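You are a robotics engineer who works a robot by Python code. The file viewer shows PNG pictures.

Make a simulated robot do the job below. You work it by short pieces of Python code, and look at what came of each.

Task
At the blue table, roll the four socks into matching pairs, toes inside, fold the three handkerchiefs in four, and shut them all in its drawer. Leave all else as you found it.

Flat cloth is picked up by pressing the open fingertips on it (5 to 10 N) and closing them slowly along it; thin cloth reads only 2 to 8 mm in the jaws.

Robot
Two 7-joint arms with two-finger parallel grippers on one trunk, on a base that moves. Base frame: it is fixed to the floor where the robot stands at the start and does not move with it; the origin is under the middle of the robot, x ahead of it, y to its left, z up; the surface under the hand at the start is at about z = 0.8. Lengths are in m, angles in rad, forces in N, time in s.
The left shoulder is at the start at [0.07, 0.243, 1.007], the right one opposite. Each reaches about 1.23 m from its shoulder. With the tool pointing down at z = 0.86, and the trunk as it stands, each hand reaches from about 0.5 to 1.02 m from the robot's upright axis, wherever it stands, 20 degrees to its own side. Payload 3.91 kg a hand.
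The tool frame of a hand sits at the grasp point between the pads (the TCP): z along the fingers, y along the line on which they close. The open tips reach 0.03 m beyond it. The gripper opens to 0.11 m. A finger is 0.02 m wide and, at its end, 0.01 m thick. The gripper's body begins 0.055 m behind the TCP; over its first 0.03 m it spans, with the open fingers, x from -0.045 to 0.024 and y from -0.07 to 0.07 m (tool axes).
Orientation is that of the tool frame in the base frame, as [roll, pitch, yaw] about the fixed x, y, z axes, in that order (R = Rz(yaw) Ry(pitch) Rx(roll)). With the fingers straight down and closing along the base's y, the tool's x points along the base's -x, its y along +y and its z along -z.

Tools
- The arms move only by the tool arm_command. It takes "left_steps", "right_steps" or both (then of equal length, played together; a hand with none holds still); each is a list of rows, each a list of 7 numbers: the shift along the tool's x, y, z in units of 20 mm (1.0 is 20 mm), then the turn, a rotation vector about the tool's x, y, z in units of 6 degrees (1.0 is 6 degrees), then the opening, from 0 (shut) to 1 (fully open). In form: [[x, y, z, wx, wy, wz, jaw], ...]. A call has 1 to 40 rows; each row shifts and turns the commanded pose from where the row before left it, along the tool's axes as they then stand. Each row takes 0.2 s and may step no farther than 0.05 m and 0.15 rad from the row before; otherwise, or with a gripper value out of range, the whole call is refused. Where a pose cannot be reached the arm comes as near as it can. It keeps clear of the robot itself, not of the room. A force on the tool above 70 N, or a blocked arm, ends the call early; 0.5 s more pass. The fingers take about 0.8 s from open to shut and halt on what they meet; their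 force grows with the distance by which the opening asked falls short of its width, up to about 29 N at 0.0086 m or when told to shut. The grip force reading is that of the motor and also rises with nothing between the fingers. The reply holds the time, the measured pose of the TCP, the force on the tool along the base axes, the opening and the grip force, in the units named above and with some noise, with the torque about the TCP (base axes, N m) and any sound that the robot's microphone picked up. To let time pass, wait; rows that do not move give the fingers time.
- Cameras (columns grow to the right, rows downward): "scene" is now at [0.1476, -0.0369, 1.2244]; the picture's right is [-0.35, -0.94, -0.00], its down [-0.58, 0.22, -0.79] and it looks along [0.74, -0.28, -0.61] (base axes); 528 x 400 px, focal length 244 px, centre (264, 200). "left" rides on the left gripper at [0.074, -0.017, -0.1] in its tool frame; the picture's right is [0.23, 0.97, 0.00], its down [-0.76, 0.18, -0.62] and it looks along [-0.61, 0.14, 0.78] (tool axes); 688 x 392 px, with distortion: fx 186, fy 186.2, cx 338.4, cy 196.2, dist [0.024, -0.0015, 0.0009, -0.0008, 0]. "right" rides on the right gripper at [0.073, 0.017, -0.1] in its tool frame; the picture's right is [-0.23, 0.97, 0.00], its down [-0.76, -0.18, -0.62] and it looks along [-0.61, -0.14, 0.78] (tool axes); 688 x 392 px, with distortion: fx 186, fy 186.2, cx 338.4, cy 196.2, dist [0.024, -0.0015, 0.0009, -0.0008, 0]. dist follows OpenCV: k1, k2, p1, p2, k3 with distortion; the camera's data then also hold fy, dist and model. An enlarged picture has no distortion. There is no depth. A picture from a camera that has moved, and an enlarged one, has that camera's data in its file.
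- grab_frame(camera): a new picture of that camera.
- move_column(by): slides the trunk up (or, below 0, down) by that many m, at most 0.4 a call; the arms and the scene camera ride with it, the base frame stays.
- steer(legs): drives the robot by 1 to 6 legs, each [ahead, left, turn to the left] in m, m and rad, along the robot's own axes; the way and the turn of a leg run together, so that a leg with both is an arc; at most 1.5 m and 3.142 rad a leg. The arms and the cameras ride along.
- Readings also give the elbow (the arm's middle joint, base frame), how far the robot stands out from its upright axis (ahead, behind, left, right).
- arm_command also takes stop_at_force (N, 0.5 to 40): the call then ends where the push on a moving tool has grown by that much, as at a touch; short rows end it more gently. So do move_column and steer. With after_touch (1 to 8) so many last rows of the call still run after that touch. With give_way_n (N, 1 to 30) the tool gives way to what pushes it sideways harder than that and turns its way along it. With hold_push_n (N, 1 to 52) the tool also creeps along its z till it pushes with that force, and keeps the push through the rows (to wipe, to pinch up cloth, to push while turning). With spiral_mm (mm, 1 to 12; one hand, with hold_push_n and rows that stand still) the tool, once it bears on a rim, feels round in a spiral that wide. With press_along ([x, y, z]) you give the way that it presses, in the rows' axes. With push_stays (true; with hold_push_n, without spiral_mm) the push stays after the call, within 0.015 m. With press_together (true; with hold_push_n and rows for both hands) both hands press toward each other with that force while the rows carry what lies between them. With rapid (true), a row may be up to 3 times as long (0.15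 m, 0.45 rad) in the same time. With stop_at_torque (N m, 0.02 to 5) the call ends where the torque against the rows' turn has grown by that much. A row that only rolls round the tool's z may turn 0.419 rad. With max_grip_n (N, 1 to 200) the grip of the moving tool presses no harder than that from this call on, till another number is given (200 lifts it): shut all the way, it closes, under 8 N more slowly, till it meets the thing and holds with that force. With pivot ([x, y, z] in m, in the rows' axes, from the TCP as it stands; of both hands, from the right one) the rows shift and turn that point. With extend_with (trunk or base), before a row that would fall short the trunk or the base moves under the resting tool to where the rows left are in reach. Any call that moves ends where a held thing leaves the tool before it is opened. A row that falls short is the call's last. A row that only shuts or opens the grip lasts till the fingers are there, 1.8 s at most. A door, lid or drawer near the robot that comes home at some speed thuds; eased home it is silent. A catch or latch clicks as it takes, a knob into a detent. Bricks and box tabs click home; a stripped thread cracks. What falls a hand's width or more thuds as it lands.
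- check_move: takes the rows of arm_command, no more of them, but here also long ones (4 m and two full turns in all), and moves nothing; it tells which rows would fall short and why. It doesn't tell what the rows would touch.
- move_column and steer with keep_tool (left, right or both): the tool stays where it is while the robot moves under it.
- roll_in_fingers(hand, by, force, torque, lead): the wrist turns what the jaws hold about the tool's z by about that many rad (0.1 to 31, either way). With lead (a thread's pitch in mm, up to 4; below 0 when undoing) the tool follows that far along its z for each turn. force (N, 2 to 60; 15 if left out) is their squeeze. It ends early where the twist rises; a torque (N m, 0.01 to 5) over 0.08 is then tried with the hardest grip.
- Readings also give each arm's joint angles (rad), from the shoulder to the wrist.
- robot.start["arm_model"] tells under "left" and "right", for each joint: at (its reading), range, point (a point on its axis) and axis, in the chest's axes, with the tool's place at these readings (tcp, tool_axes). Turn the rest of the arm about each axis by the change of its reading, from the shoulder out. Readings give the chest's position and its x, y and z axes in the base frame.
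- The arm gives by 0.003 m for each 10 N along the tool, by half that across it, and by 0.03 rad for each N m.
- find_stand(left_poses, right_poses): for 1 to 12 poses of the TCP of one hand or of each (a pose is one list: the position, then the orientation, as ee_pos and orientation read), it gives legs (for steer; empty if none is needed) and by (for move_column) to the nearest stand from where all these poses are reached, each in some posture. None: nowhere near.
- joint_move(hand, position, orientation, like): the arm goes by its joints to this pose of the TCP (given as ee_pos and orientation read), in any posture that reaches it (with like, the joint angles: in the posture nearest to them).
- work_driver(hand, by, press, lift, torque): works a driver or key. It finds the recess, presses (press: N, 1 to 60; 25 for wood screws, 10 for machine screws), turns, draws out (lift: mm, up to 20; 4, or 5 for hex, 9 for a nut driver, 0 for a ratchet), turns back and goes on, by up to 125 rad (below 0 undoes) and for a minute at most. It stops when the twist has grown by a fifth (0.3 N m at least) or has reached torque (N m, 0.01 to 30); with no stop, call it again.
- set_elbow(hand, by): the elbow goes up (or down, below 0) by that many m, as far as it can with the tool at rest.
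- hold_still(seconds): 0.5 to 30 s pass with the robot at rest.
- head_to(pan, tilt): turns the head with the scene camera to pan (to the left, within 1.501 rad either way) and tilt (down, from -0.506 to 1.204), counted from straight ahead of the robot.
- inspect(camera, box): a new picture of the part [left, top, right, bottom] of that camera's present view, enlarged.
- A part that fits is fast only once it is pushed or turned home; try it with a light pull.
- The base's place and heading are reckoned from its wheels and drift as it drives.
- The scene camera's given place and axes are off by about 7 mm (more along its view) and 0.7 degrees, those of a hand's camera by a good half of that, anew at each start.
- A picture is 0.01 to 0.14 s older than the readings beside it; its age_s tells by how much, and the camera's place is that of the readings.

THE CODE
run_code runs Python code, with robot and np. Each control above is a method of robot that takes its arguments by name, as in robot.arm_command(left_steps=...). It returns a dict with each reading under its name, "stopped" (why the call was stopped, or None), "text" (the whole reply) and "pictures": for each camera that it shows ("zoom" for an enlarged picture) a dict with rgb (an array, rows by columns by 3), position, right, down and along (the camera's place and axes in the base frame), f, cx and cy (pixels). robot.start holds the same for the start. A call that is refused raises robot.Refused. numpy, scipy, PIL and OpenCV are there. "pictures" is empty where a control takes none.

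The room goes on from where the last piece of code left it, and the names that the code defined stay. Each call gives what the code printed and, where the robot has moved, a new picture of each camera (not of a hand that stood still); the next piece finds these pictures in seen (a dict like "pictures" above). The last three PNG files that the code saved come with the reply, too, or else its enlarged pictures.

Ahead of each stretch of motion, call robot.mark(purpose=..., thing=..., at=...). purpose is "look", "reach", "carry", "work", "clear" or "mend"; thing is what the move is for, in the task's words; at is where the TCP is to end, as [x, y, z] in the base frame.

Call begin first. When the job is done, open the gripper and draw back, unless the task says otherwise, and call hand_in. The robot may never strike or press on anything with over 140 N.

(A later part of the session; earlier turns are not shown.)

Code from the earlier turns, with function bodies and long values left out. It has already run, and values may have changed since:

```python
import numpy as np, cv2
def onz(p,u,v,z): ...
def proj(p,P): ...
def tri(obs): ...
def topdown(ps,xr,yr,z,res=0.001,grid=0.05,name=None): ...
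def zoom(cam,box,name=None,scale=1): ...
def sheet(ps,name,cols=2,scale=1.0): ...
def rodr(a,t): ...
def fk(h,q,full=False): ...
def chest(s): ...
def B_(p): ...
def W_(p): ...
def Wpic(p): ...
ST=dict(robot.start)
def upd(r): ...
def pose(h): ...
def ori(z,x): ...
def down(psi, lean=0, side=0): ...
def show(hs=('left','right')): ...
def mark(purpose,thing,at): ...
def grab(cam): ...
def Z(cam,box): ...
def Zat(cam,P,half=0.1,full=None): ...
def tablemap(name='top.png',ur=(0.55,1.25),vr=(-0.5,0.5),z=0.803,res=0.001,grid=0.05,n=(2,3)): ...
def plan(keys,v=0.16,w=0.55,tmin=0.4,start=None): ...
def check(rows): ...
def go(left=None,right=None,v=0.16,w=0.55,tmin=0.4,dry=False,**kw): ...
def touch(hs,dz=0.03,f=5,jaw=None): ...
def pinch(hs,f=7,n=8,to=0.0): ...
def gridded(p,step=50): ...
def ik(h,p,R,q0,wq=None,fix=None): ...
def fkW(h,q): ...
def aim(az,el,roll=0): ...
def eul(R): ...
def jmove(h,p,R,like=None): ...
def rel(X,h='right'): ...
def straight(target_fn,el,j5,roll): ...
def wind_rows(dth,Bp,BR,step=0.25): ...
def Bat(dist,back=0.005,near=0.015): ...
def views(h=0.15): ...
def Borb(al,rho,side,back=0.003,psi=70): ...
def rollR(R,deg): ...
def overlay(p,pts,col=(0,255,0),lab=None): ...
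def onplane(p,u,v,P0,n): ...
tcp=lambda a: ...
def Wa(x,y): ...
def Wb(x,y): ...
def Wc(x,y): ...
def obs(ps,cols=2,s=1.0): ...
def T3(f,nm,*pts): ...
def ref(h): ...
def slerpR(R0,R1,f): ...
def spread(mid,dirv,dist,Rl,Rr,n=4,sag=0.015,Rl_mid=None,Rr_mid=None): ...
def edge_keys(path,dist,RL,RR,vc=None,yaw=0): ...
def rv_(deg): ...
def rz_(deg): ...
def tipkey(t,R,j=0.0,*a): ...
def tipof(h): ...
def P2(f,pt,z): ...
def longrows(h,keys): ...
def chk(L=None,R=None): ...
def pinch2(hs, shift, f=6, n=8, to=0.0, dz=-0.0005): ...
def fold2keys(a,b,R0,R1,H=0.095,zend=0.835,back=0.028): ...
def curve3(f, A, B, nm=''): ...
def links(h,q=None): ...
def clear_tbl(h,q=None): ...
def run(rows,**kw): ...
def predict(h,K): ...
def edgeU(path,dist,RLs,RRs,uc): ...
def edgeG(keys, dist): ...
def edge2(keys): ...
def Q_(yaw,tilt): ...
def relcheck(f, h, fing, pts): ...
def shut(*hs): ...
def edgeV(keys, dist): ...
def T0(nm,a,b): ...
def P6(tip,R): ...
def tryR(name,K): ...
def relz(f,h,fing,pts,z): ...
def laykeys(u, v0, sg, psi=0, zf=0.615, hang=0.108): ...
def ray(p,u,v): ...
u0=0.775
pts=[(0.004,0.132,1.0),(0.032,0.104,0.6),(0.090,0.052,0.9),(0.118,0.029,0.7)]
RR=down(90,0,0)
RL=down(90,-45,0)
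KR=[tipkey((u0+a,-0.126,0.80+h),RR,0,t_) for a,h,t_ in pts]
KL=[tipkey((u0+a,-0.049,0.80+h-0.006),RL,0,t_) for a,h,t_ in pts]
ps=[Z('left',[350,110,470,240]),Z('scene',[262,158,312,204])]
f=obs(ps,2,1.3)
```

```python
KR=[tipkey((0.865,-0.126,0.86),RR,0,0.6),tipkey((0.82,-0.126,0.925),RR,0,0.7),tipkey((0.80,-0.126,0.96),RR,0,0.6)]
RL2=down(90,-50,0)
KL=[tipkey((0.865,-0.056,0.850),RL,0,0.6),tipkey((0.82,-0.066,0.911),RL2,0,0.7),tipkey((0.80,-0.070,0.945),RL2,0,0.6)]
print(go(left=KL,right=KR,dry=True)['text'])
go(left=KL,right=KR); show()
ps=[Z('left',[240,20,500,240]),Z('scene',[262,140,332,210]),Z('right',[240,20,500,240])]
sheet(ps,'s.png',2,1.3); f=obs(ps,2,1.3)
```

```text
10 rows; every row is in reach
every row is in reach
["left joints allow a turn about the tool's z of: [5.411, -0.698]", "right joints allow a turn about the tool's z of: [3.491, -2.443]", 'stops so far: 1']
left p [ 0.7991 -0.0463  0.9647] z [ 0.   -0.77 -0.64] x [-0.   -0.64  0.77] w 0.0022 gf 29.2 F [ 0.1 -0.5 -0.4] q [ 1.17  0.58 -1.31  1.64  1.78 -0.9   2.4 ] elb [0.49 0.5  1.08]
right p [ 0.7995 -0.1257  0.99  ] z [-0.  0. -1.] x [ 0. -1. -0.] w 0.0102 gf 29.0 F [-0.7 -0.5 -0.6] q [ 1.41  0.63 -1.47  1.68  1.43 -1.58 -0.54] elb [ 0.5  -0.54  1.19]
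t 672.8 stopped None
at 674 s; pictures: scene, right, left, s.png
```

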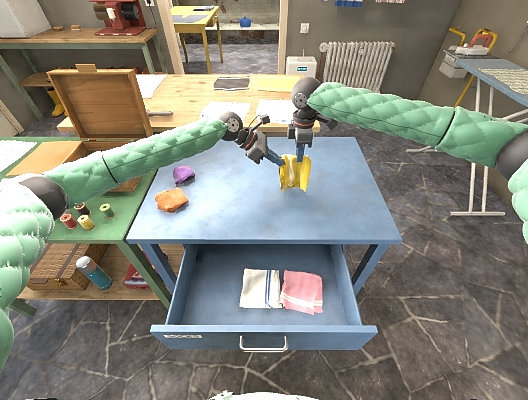

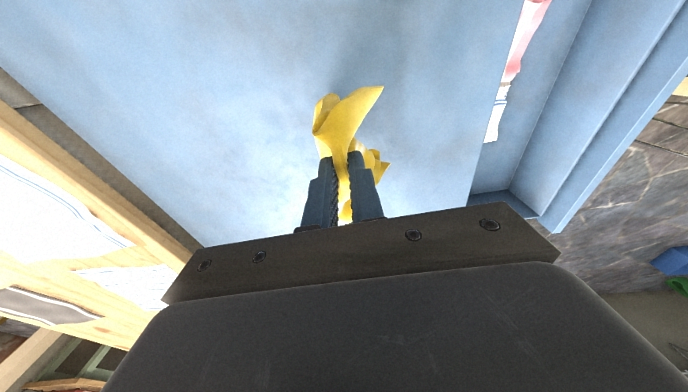

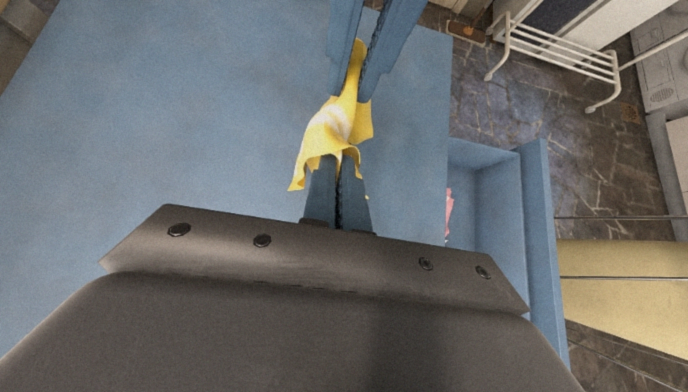

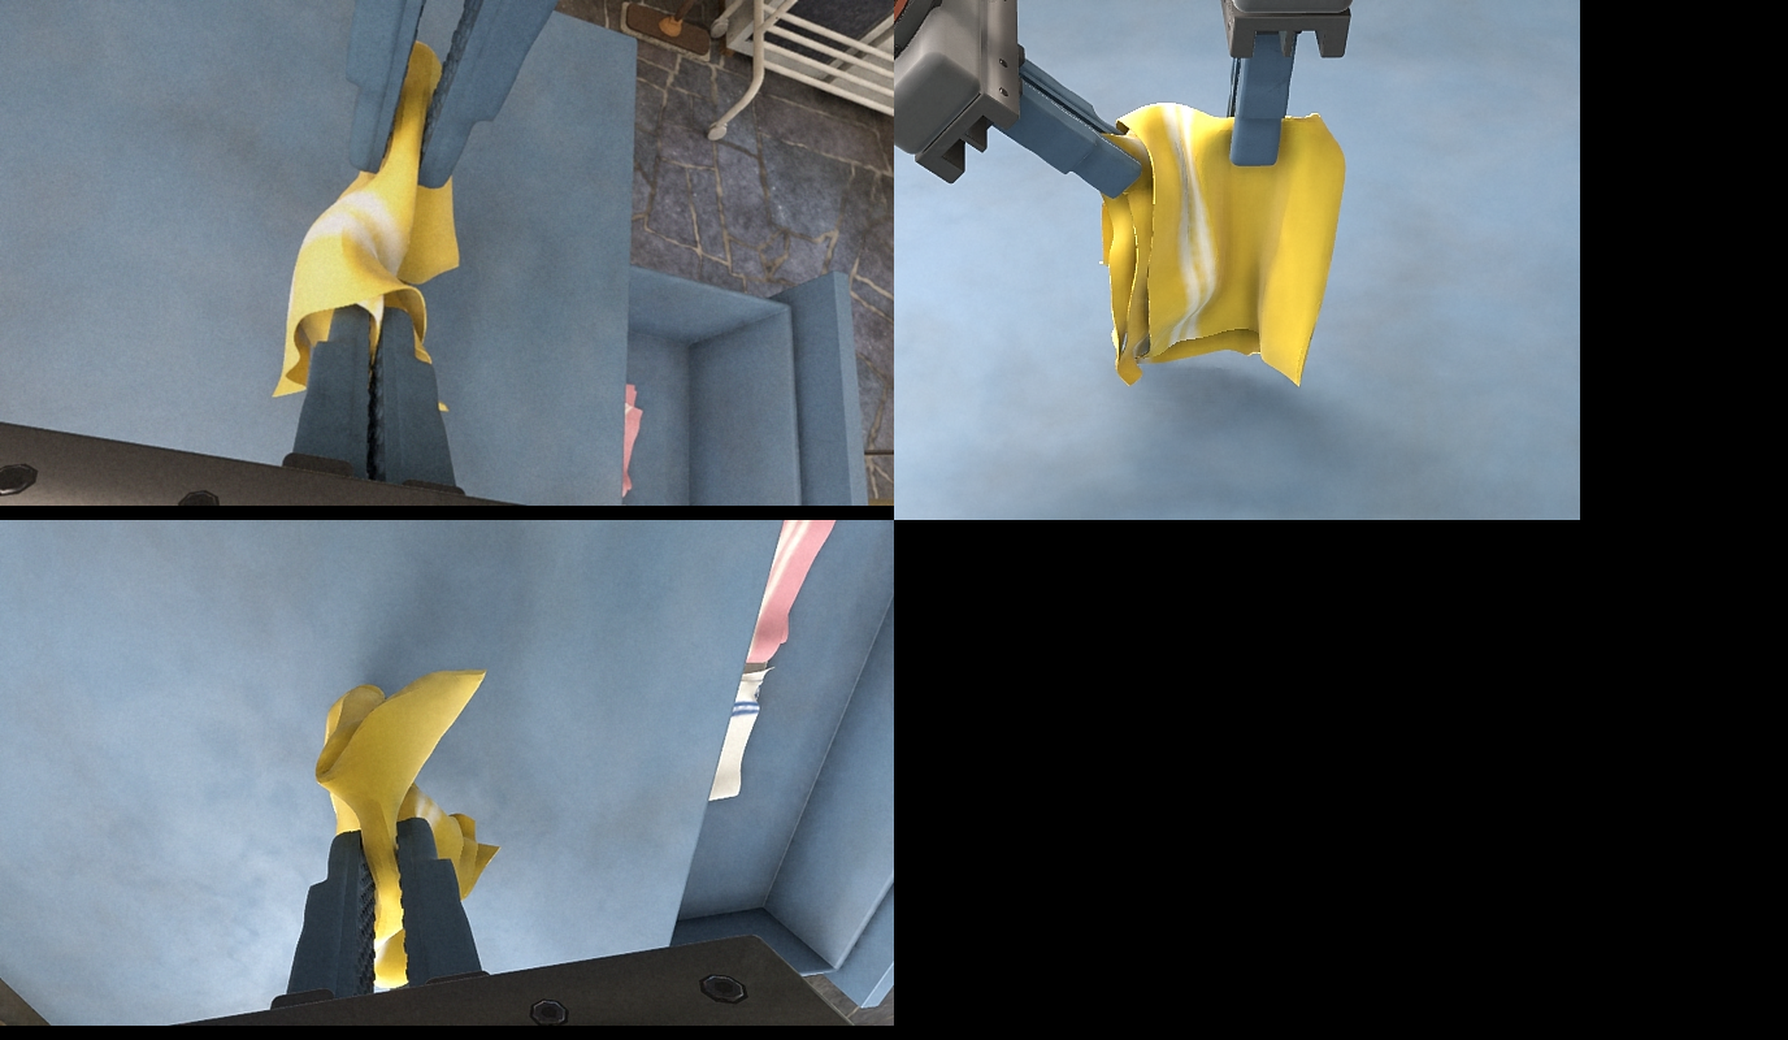

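```python
u0=0.80
pts=[(0.004,0.132,0.4),(0.032,0.104,0.6),(0.088,0.052,0.9),(0.114,0.029,0.7)]
KR=[tipkey((u0+a,-0.126,0.80+h),RR,0,t_) for a,h,t_ in pts]
KL=[tipkey((u0+a,-0.061,0.80+h-0.012),RL2 if i==0 else down(90,-47,0),0,t_) for i,(a,h,t_) in enumerate(pts)]
print(go(left=KL,right=KR,dry=True)['text'])
go(left=KL,right=KR); show()
ps=[Z('left',[240,20,500,240]),Z('scene',[262,152,318,204]),Z('right',[240,20,560,240])]
sheet(ps,'s.png',2,1.3); f=obs(ps,2,1.3)
```

```text
13 rows; every row is in reach
every row is in reach
["left joints allow a turn about the tool's z of: [5.061, -1.047]", "right joints allow a turn about the tool's z of: [3.84, -2.094]", 'stops so far: 1']
left p [ 0.9143 -0.039   0.8373] z [-0.   -0.73 -0.68] x [-0.   -0.68  0.73] w 0.0022 gf 28.7 F [-0.  -0.9  0. ] q [ 1.11  0.4  -1.3   1.18  1.85 -0.97  2.06] elb [0.52 0.41 1.04]
right p [ 0.9143 -0.1264  0.8589] z [ 0.01 -0.   -1.  ] x [-0. -1.  0.] w 0.0102 gf 28.3 F [-0.8 -0.5 -0.1] q [ 1.32  0.46 -1.52  1.27  1.36 -1.43 -0.76] elb [ 0.53 -0.46  1.13]
t 677.3 stopped None
at 677 s; pictures: scene, right, left, s.png
```

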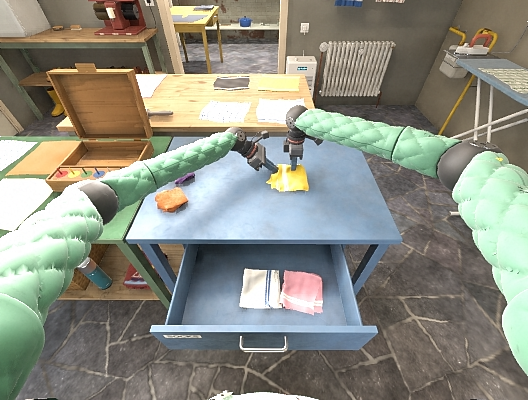

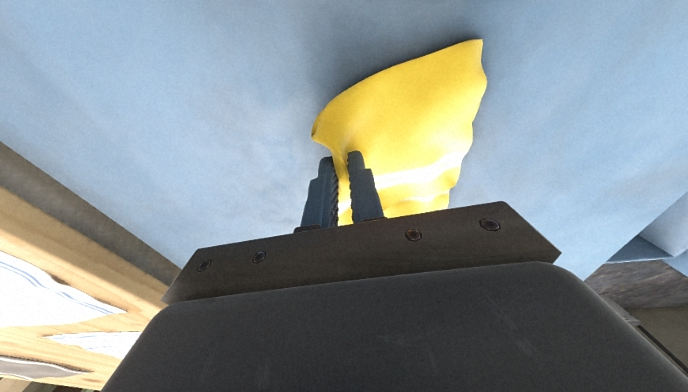

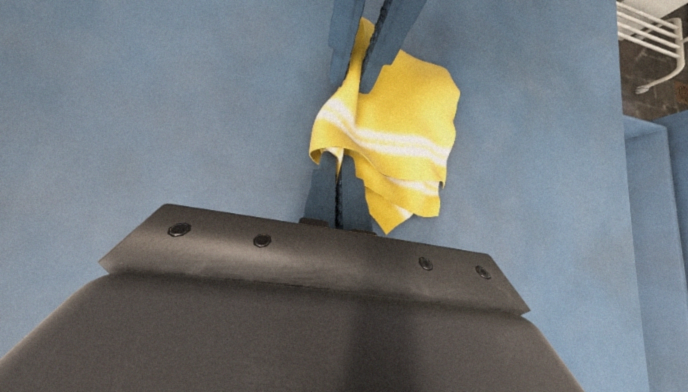

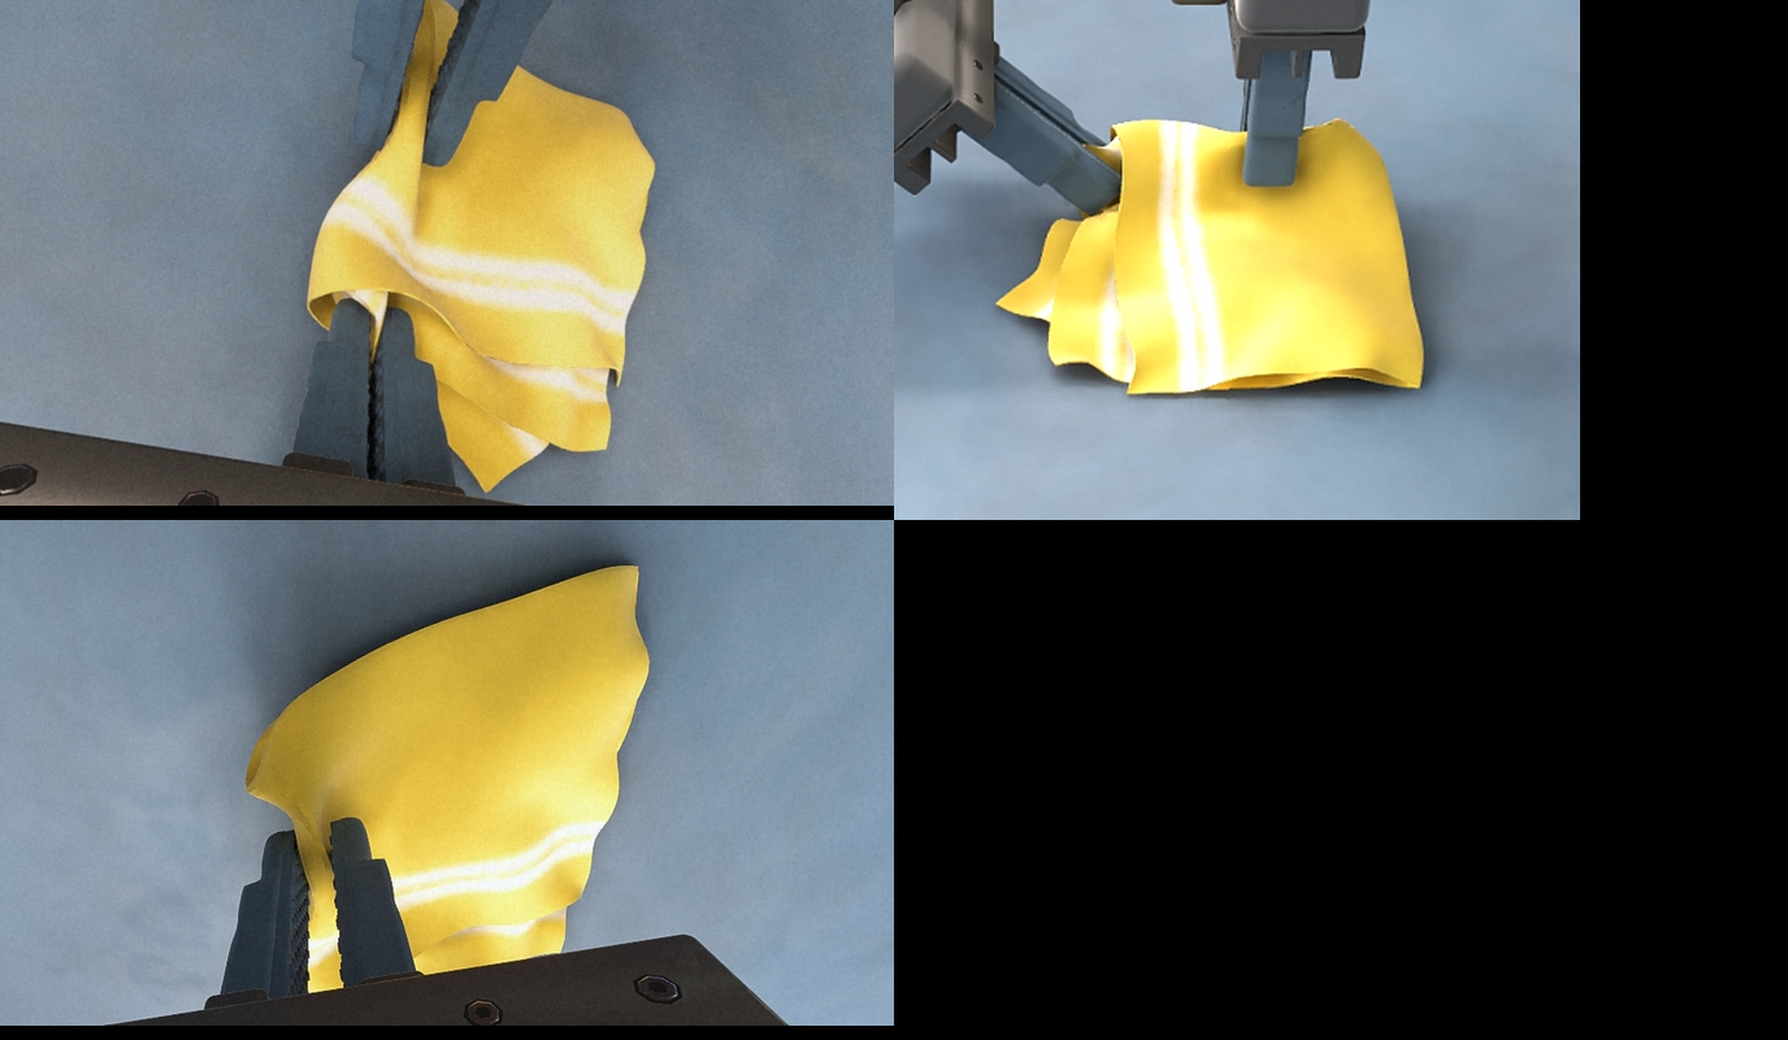

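```python
RT=down(90,0,-14)
go(right=[tipkey((0.9145,-0.126,0.829),down(90,0,-6),0.028,0.6),tipkey((0.913,-0.120,0.824),RT,0.028,0.5),tipkey((0.909,-0.115,0.809),RT,0.028,0.6)])
ps=[Z('left',[240,20,500,240]),Z('scene',[262,152,318,204]),Z('right',[240,20,560,240])]
sheet(ps,'s.png',2,1.3); f=obs(ps,2,1.3); show()
```

```text
["right joints allow a turn about the tool's z of: [3.84, -2.094]", 'stops so far: 1']
left p [ 0.9144 -0.0386  0.8372] z [-0.   -0.73 -0.68] x [-0.   -0.68  0.73] w 0.0022 gf 29.2 F [ 0.1 -0.8 -0.3] q [ 1.11  0.4  -1.3   1.18  1.85 -0.97  2.06] elb [0.52 0.41 1.04]
right p [ 0.916  -0.1154  0.8384] z [-0.25  0.   -0.97] x [-0. -1. -0.] w 0.0282 gf 0.0 F [-0.4 -0.7 -0.3] q [ 1.31  0.36 -1.52  1.05  1.53 -1.59 -0.88] elb [ 0.55 -0.4   1.12]
t 679.6 stopped None
at 680 s; pictures: scene, right, s.png
```

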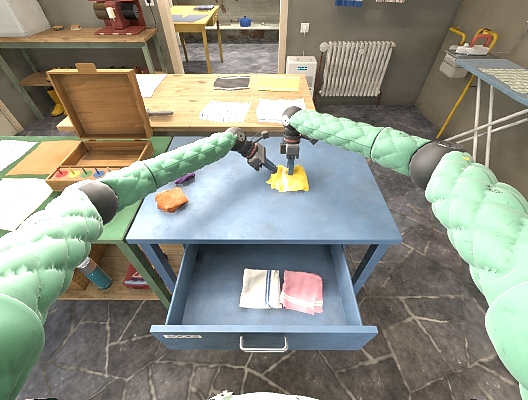

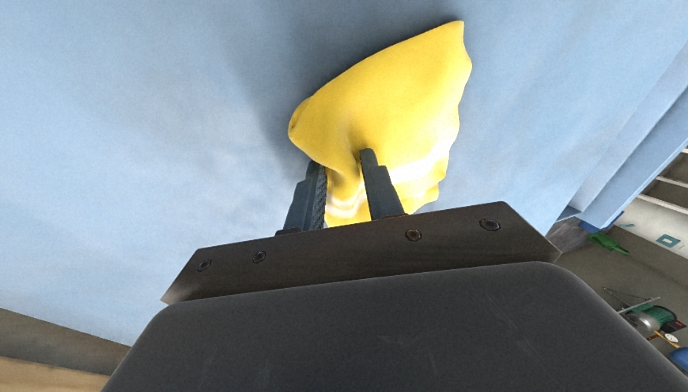

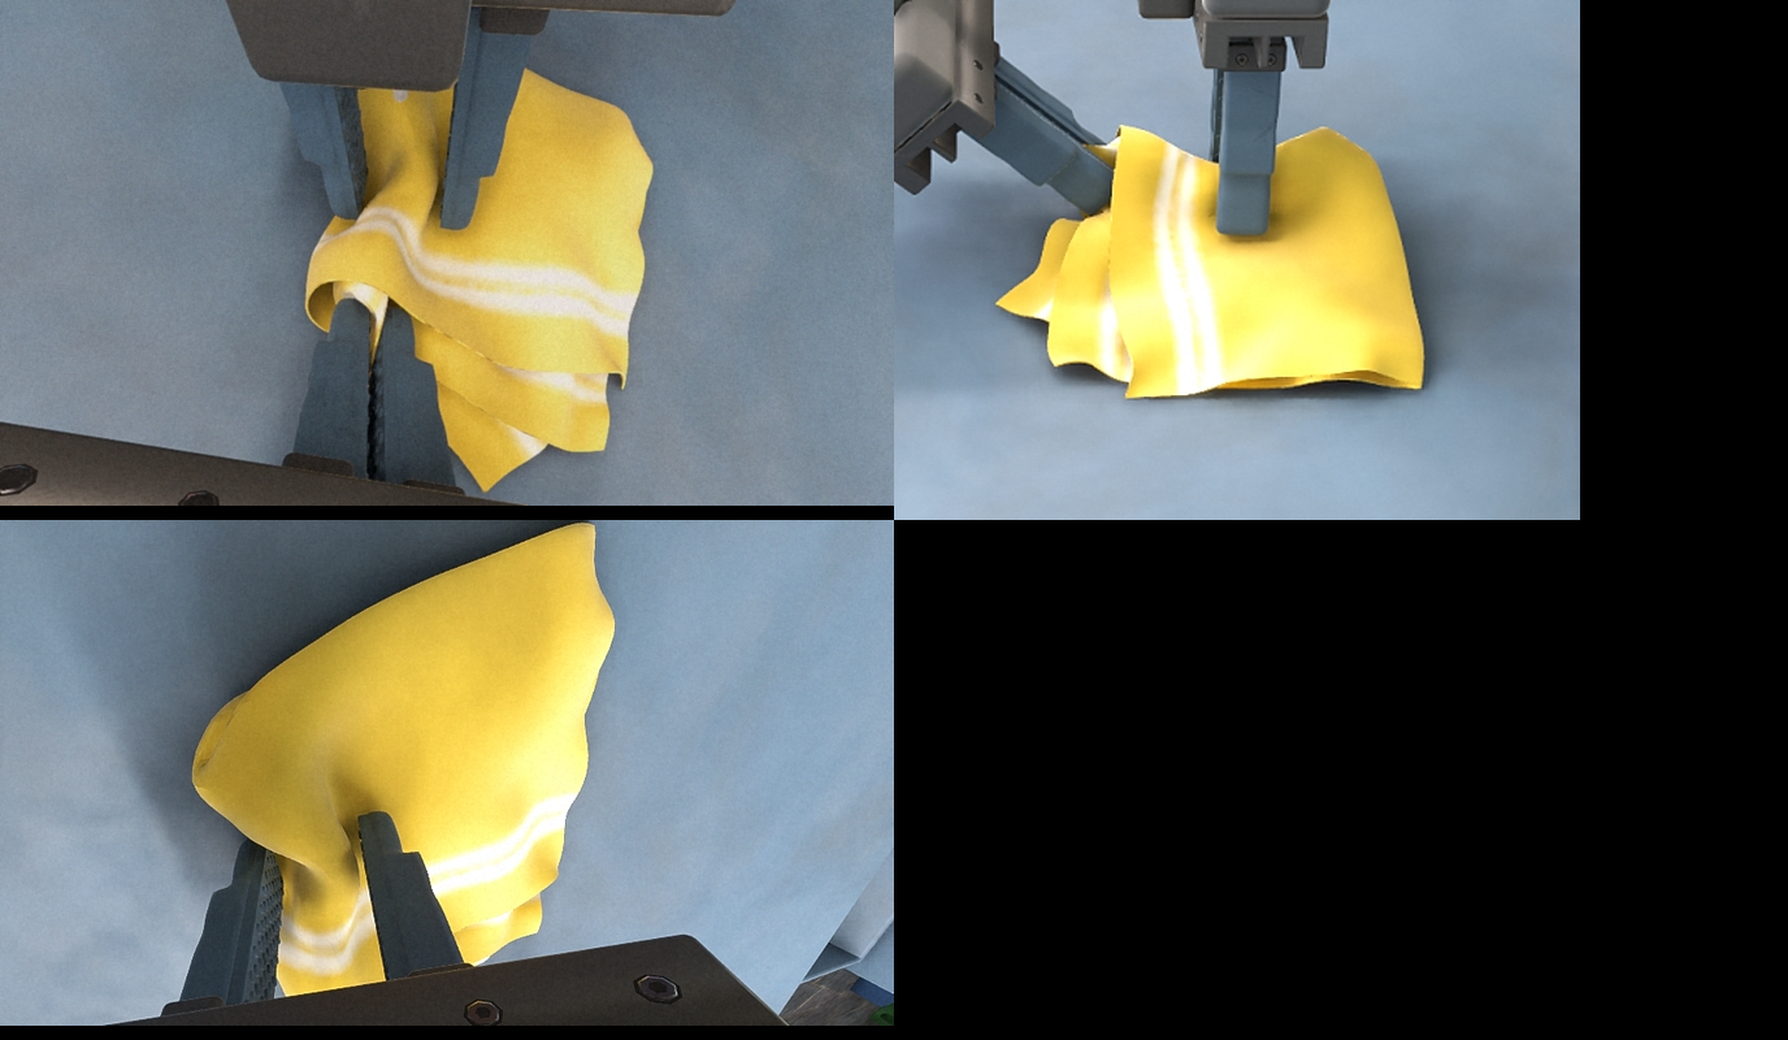

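```python
RT=down(90,0,-4)
go(right=[tipkey((0.913,-0.115,0.832),down(90,0,-9),0.04,0.5),tipkey((0.914,-0.115,0.834),RT,0.070,0.5)])
ps=[Z('left',[240,20,500,240]),Z('scene',[262,152,318,204]),Z('right',[220,20,540,240])]
sheet(ps,'s.png',2,1.3); f=obs(ps,2,1.3); show()
```

```text
["right joints allow a turn about the tool's z of: [3.84, -2.094]", 'stops so far: 1']
left p [ 0.9144 -0.0387  0.8371] z [-0.   -0.73 -0.68] x [-0.   -0.68  0.73] w 0.0022 gf 29.5 F [ 0.2 -0.8  0.1] q [ 1.11  0.4  -1.3   1.18  1.85 -0.97  2.06] elb [0.52 0.41 1.04]
right p [ 0.9161 -0.1144  0.8642] z [-0.07 -0.   -1.  ] x [ 0.01 -1.    0.  ] w 0.0702 gf 0.0 F [-0.7 -0.4 -0.3] q [ 1.32  0.43 -1.52  1.21  1.42 -1.49 -0.79] elb [ 0.54 -0.44  1.13]
t 681.0 stopped None
at 681 s; pictures: scene, right, s.png
```

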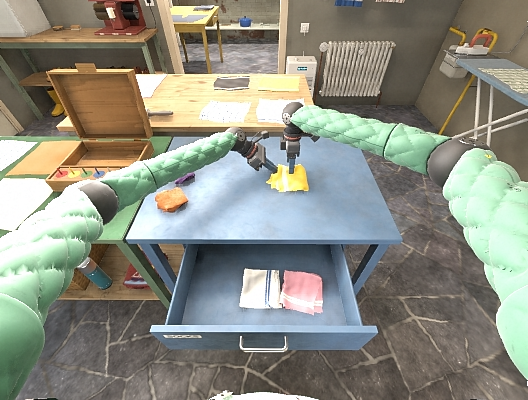

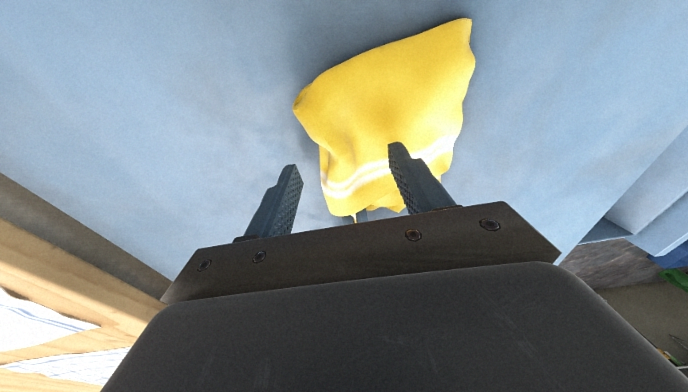

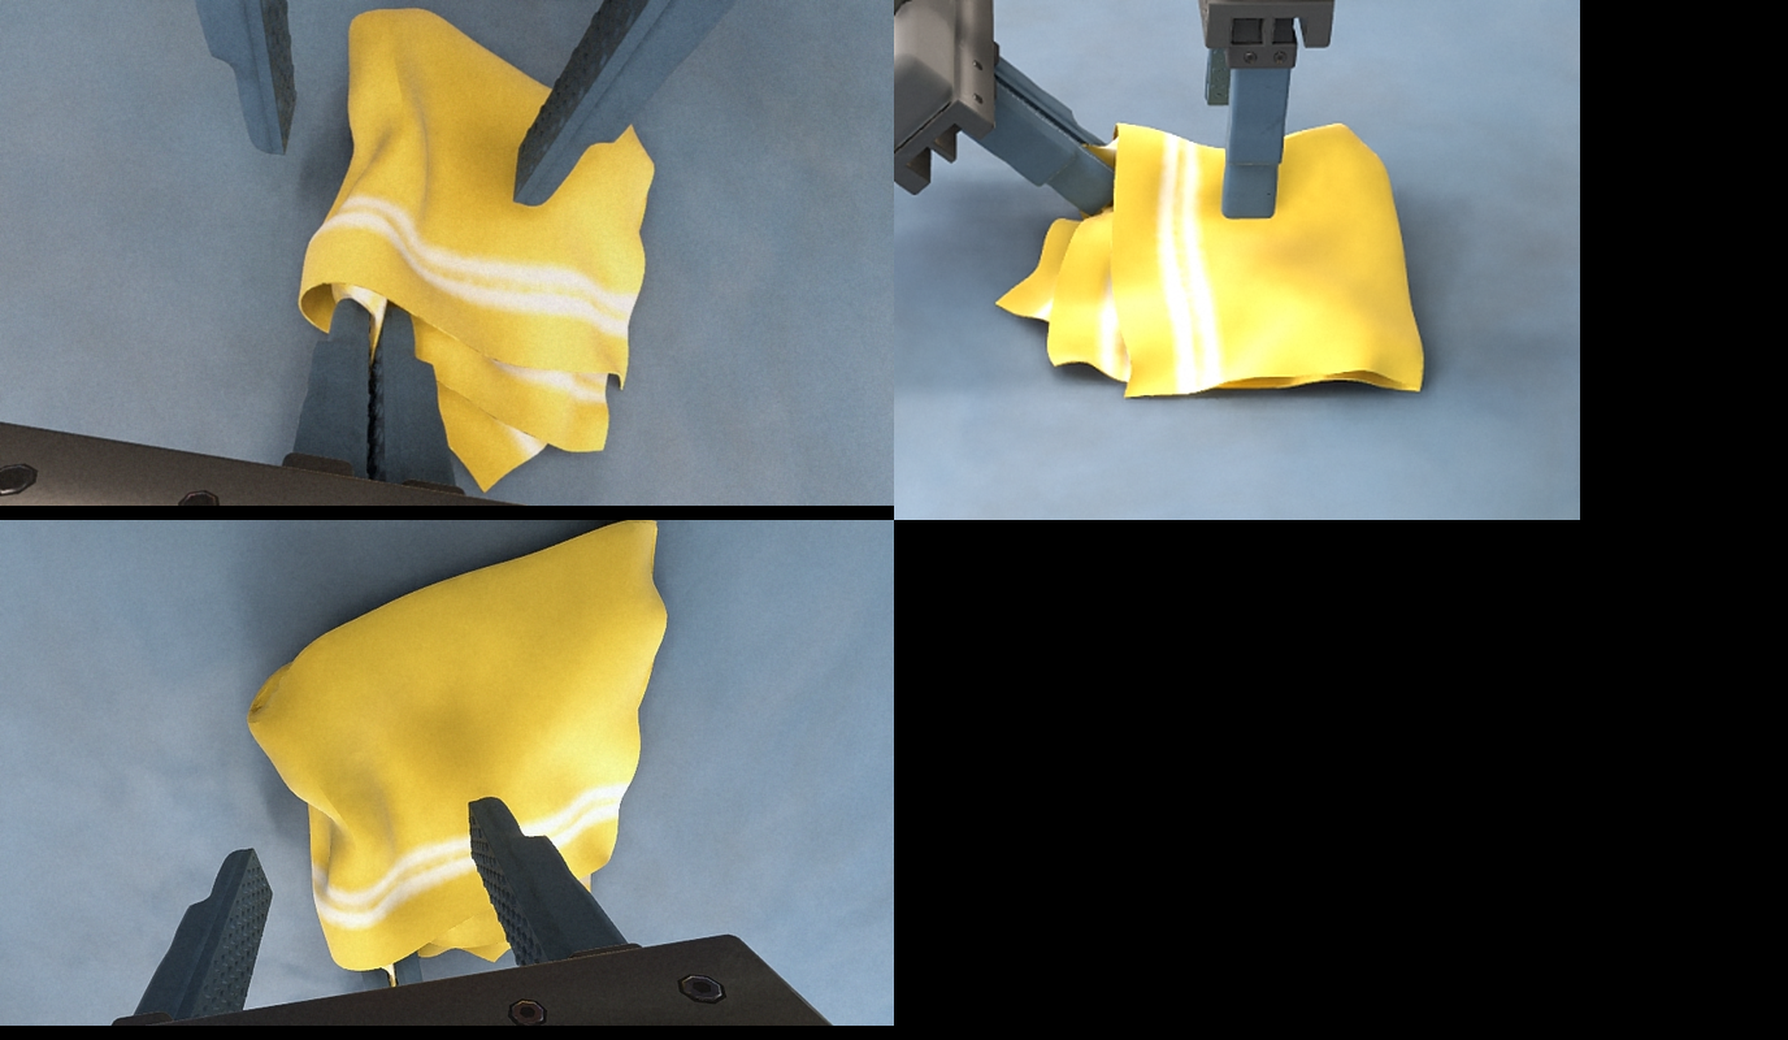

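```python
go(right=[tipkey((0.912,-0.115,0.815),RT,0.070,0.5)])
touch(['right'],0.02,3); t=tipof('right'); print(t)
pl,Rl=pose('left')
go(right=[tipkey(t+[-0.026,0,0.0003],RT,0.012,1.6)],left=[(pl+[-0.022,-0.002,0.002],Rl,0,1.6)])
shut('right'); show()
ps=[Z('left',[240,20,500,240]),Z('scene',[262,152,318,204]),Z('right',[220,20,540,240])]
sheet(ps,'s.png',2,1.3); f=obs(ps,2,1.3)
```

```text
["right joints allow a turn about the tool's z of: [3.84, -2.094]", 'stops so far: 1']
["right joints allow a turn about the tool's z of: [3.84, -2.094]", 'stops so far: 1', "stopped in row 5 (right hand): the force on the tool changed by as much as was asked; the commanded pose now lies on the row's line, as far along as the tool got"]
[ 0.91209371 -0.1155109   0.80306857]
["left joints allow a turn about the tool's z of: [5.061, -1.396]", "right joints allow a turn about the tool's z of: [3.84, -2.094]", 'stops so far: 1']
["right joints allow a turn about the tool's z of: [3.84, -2.094]", 'stops so far: 1']
left p [ 0.8913 -0.0406  0.8392] z [-0.   -0.73 -0.68] x [-0.   -0.68  0.73] w 0.0022 gf 28.7 F [ 0.1 -0.7 -0.1] q [ 1.1   0.43 -1.31  1.26  1.83 -0.95  2.11] elb [0.51 0.43 1.04]
right p [ 0.8886 -0.1152  0.8335] z [-0.07  0.   -1.  ] x [-0.01 -1.    0.  ] w 0.0086 gf 17.1 F [-0.2 -0.3  1.4] q [ 1.28  0.45 -1.52  1.28  1.39 -1.47 -0.75] elb [ 0.53 -0.45  1.11]
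t 686.4 stopped None
at 686 s; pictures: scene, right, left, s.png
```

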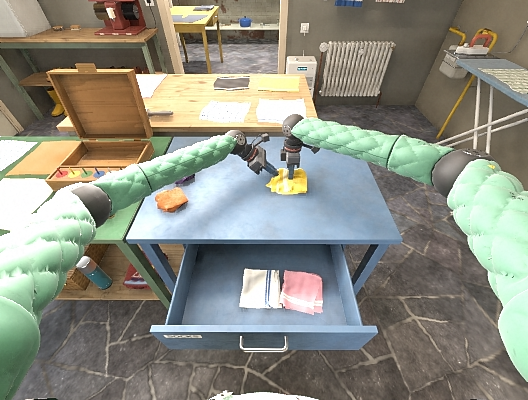

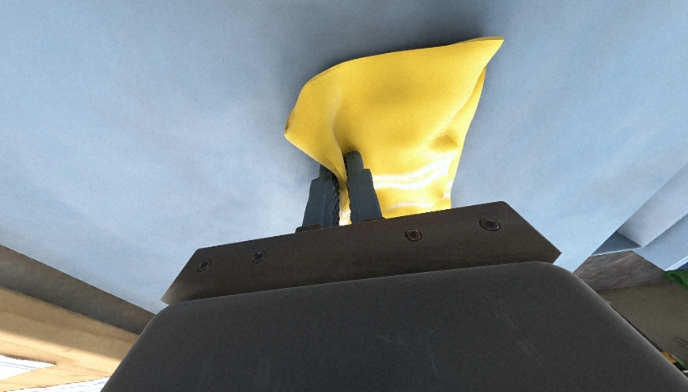

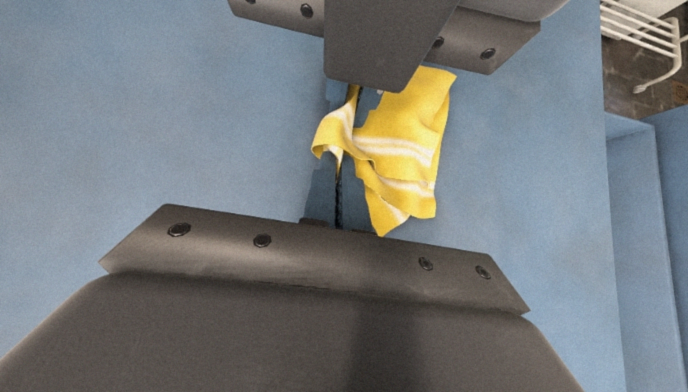

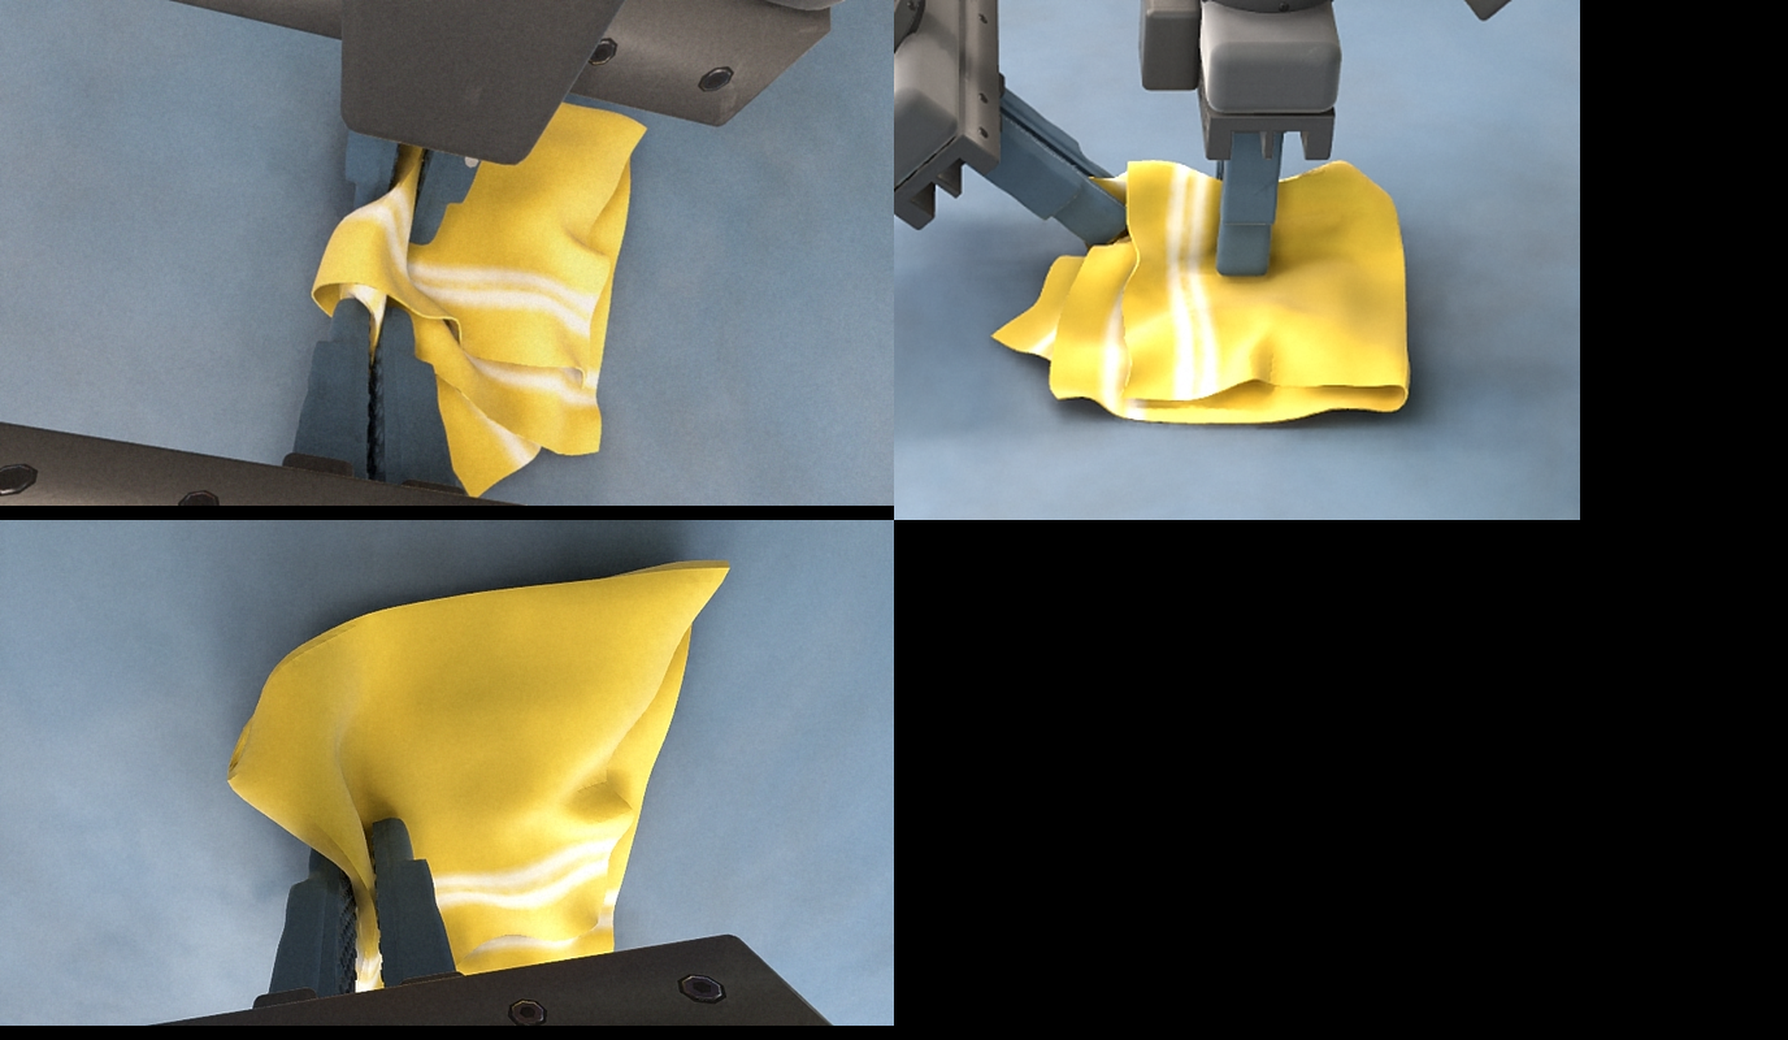

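```python
pl,Rl=pose('left'); t=tipof('right')
mark('clear','yellow handkerchief',(0.87,0.09,0.93))
go(left=[(pl,Rl,0.016,0.6),(pl-0.035*Rl[:,2]+[0,0.008,-0.004],Rl,0.02,0.5)])
print(ST['right_grip_width'],ST['right_grasp_force'])
mark('carry','yellow handkerchief',(0.50,0.10,0.66))
KR=[tipkey(t+[-0.003,0,0.012],RT,0,0.4),tipkey((0.86,-0.115,0.87),down(90,0,-2),0,0.7),tipkey((0.815,-0.11,0.955),down(88,0,0),0,0.8)]
KL=[(pl-0.06*Rl[:,2]+[0,0.01,0],Rl,0.03,0.4),(np.array([0.87,0.07,0.92]),down(85,-38,0),0.05,0.7),(np.array([0.84,0.14,0.95]),down(72,-25,0),0.07,0.8)]
go(left=KL,right=KR); show()
ps=[Z('scene',[262,140,332,210]),Z('right',[240,20,500,240])]
sheet(ps,'s.png',2,1.3); f=obs(ps,2,1.3)
```

```text
["left joints allow a turn about the tool's z of: [5.061, -1.396]", 'stops so far: 1']
0.0086 17.1
["left joints allow a turn about the tool's z of: [4.887, -1.047]", "right joints allow a turn about the tool's z of: [3.491, -2.443]", 'stops so far: 1']
left p [0.839  0.1408 0.9504] z [-0.13 -0.4  -0.91] x [-0.28 -0.86  0.42] w 0.0701 gf 0.1 F [ 0.3 -0.4 -0.5] q [ 1.31  0.69 -1.41  1.52  1.75 -1.34  2.02] elb [0.48 0.55 1.15]
right p [ 0.8138 -0.1113  0.985 ] z [ 0.  0. -1.] x [-0.03 -1.   -0.  ] w 0.0029 gf 29.3 F [-0.6 -0.5 -0.8] q [ 1.4   0.6  -1.47  1.64  1.42 -1.58 -0.52] elb [ 0.51 -0.52  1.18]
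t 696.0 stopped None
at 696 s; pictures: scene, right, left, s.png
```

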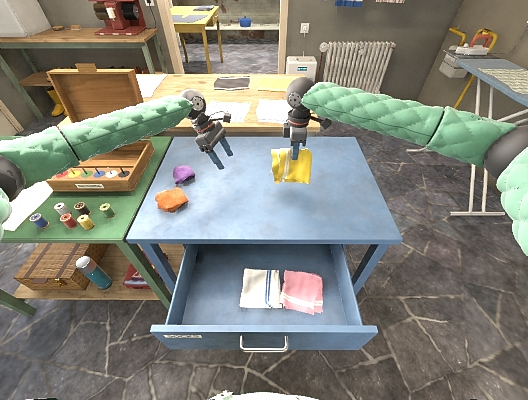

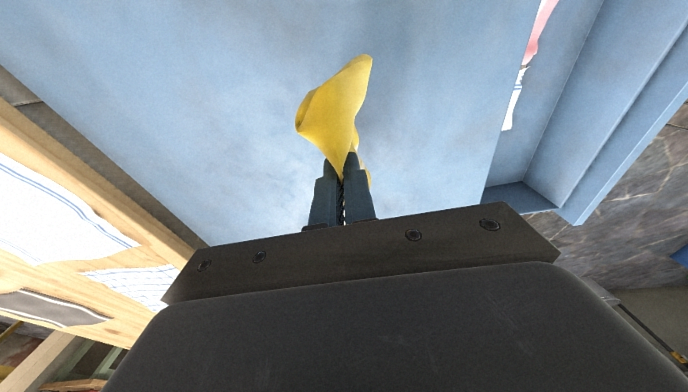

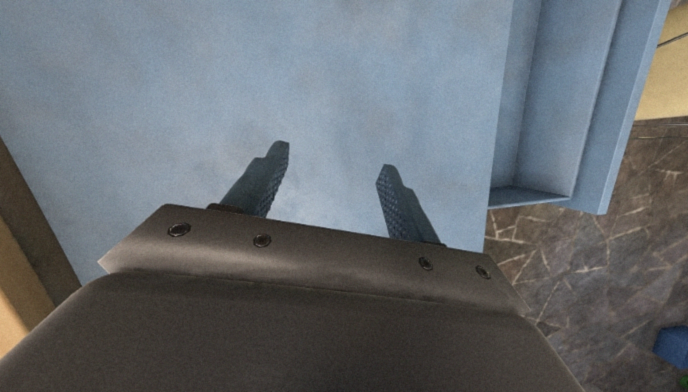

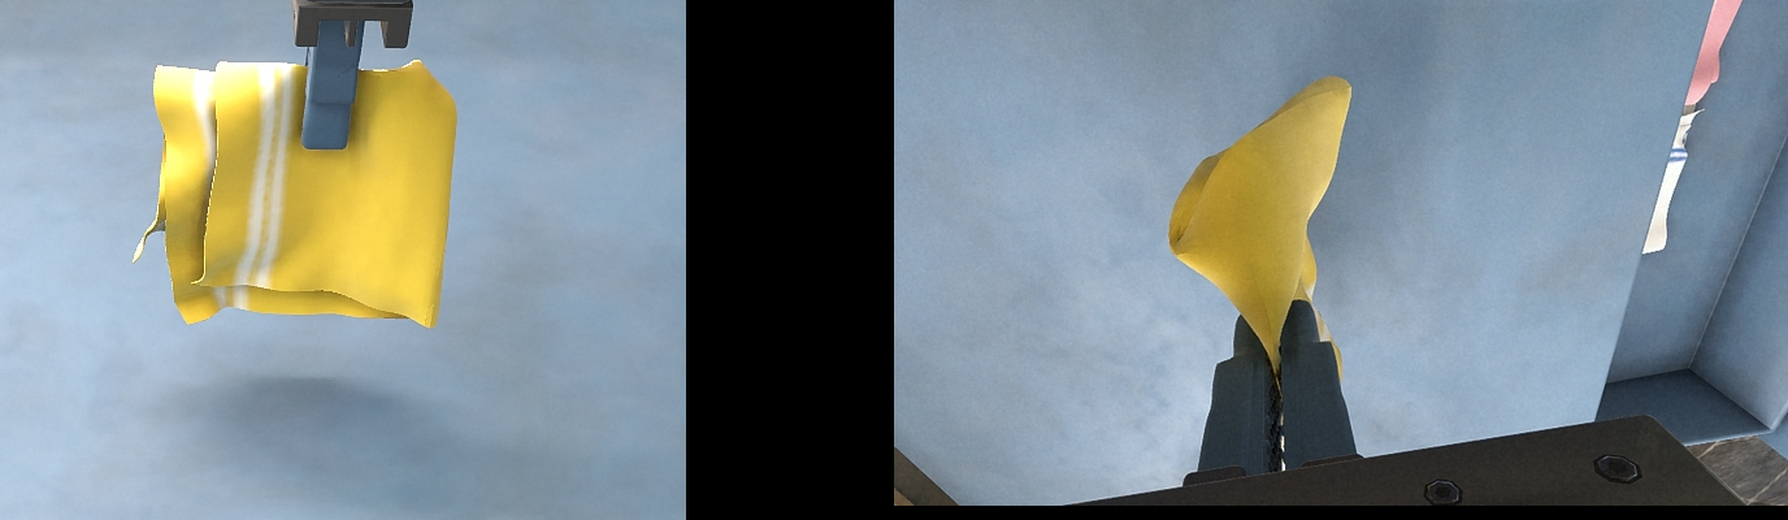

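```python
UY=0.49; v0=0.236
K1=[tipkey((0.66,0.03,0.955),down(48,0,0),0,1.4),tipkey((0.51,0.185,0.90),down(8,0,0),0,1.4),tipkey((UY,0.215,0.79),down(0,0,0),0,0.9),tipkey((UY,0.226,0.745),down(0,0,0),0,0.5)]
def layk(u,v0,sg,psi=0,zf=0.615,pts=None):
    return [tipkey((u,v0+sg*a,zf+h),down(psi,0,sg*tl_),0,t) for a,h,tl_,t in pts]
PY=[(0.008,0.108,2,0.5),(0.036,0.085,7,0.6),(0.085,0.045,16,0.8),(0.122,0.018,24,0.7)]
K2=layk(UY,v0,-1,pts=PY)
predict('right',K1+K2)
print(go(right=K1+K2,dry=True)['text'])
```

```text
right [ 1.34  0.46 -1.44  1.91  1.37 -1.66  0.58] [ 0.54 -0.45  1.15] (0.338, 0.348)
right [ 1.17  0.18 -1.46  1.98  1.2  -1.75  1.6 ] [ 0.55 -0.3   1.05] (0.235, 0.25)
right [ 1.05  0.13 -1.56  1.88  1.04 -1.67  1.71] [ 0.52 -0.28  0.99] (0.171, 0.196)
right [ 1.01  0.11 -1.6   1.82  1.   -1.61  1.69] [ 0.51 -0.27  0.97] (0.154, 0.183)
right [ 0.99  0.13 -1.61  1.8   0.97 -1.56  1.67] [ 0.5  -0.28  0.96] (0.145, 0.176)
right [ 0.95  0.21 -1.61  1.85  0.92 -1.45  1.64] [ 0.49 -0.32  0.94] (0.139, 0.159)
right [ 0.88  0.36 -1.61  1.9   0.86 -1.24  1.56] [ 0.45 -0.4   0.93] (0.126, 0.126)
right [ 0.82  0.48 -1.6   1.92  0.85 -1.04  1.47] [ 0.42 -0.46  0.92] (0.107, 0.107)
34 rows; every row is in reach
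every row is in reach
at 696 s; pictures: scene
```

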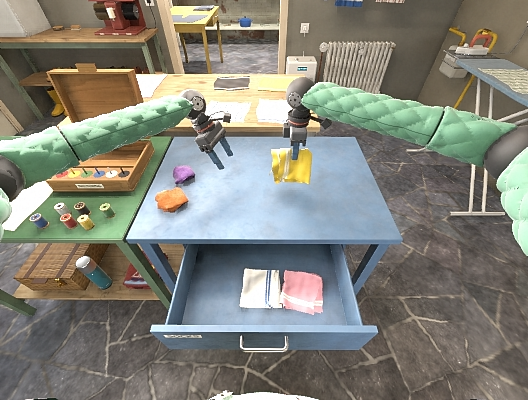

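```python
RO=down(38,5,0)
KL=[(np.array([0.78,0.27,0.955]),down(50,-8,0),0.095,1.4),(np.array([0.735,0.31,0.93]),RO,0.11,1.4),(np.array([0.735,0.31,0.93]),RO,0.11,0.9),(np.array([0.735,0.31,0.93]),RO,0.11,0.5)]
print(go(left=KL,right=K1,dry=True)['text'])
go(left=KL,right=K1); show()
ps=[Z('scene',[160,230,260,330]),Z('right',[200,20,500,240])]
sheet(ps,'s.png',2,1.3); f=obs(ps,2,1.3)
```

```text
21 rows; every row is in reach
every row is in reach
["left joints allow a turn about the tool's z of: [4.538, -1.396]", "right joints allow a turn about the tool's z of: [1.745, -4.887]", 'stops so far: 1']
left p [0.7355 0.3104 0.9308] z [ 0.07  0.06 -1.  ] x [-0.78 -0.61 -0.09] w 0.108 gf 0.1 F [ 0.1 -0.4 -0.3] q [ 1.38  0.98 -1.57  1.88  1.32 -1.45  1.6 ] elb [0.38 0.67 1.19]
right p [0.491  0.2268 0.7757] z [-0.    0.01 -1.  ] x [-1. -0.  0.] w 0.0027 gf 29.1 F [-0.7 -0.4 -0.6] q [ 1.06  0.12 -1.64  1.82  1.04 -1.56  1.71] elb [ 0.52 -0.28  0.99]
t 701.6 stopped None
at 702 s; pictures: scene, right, left, s.png
```

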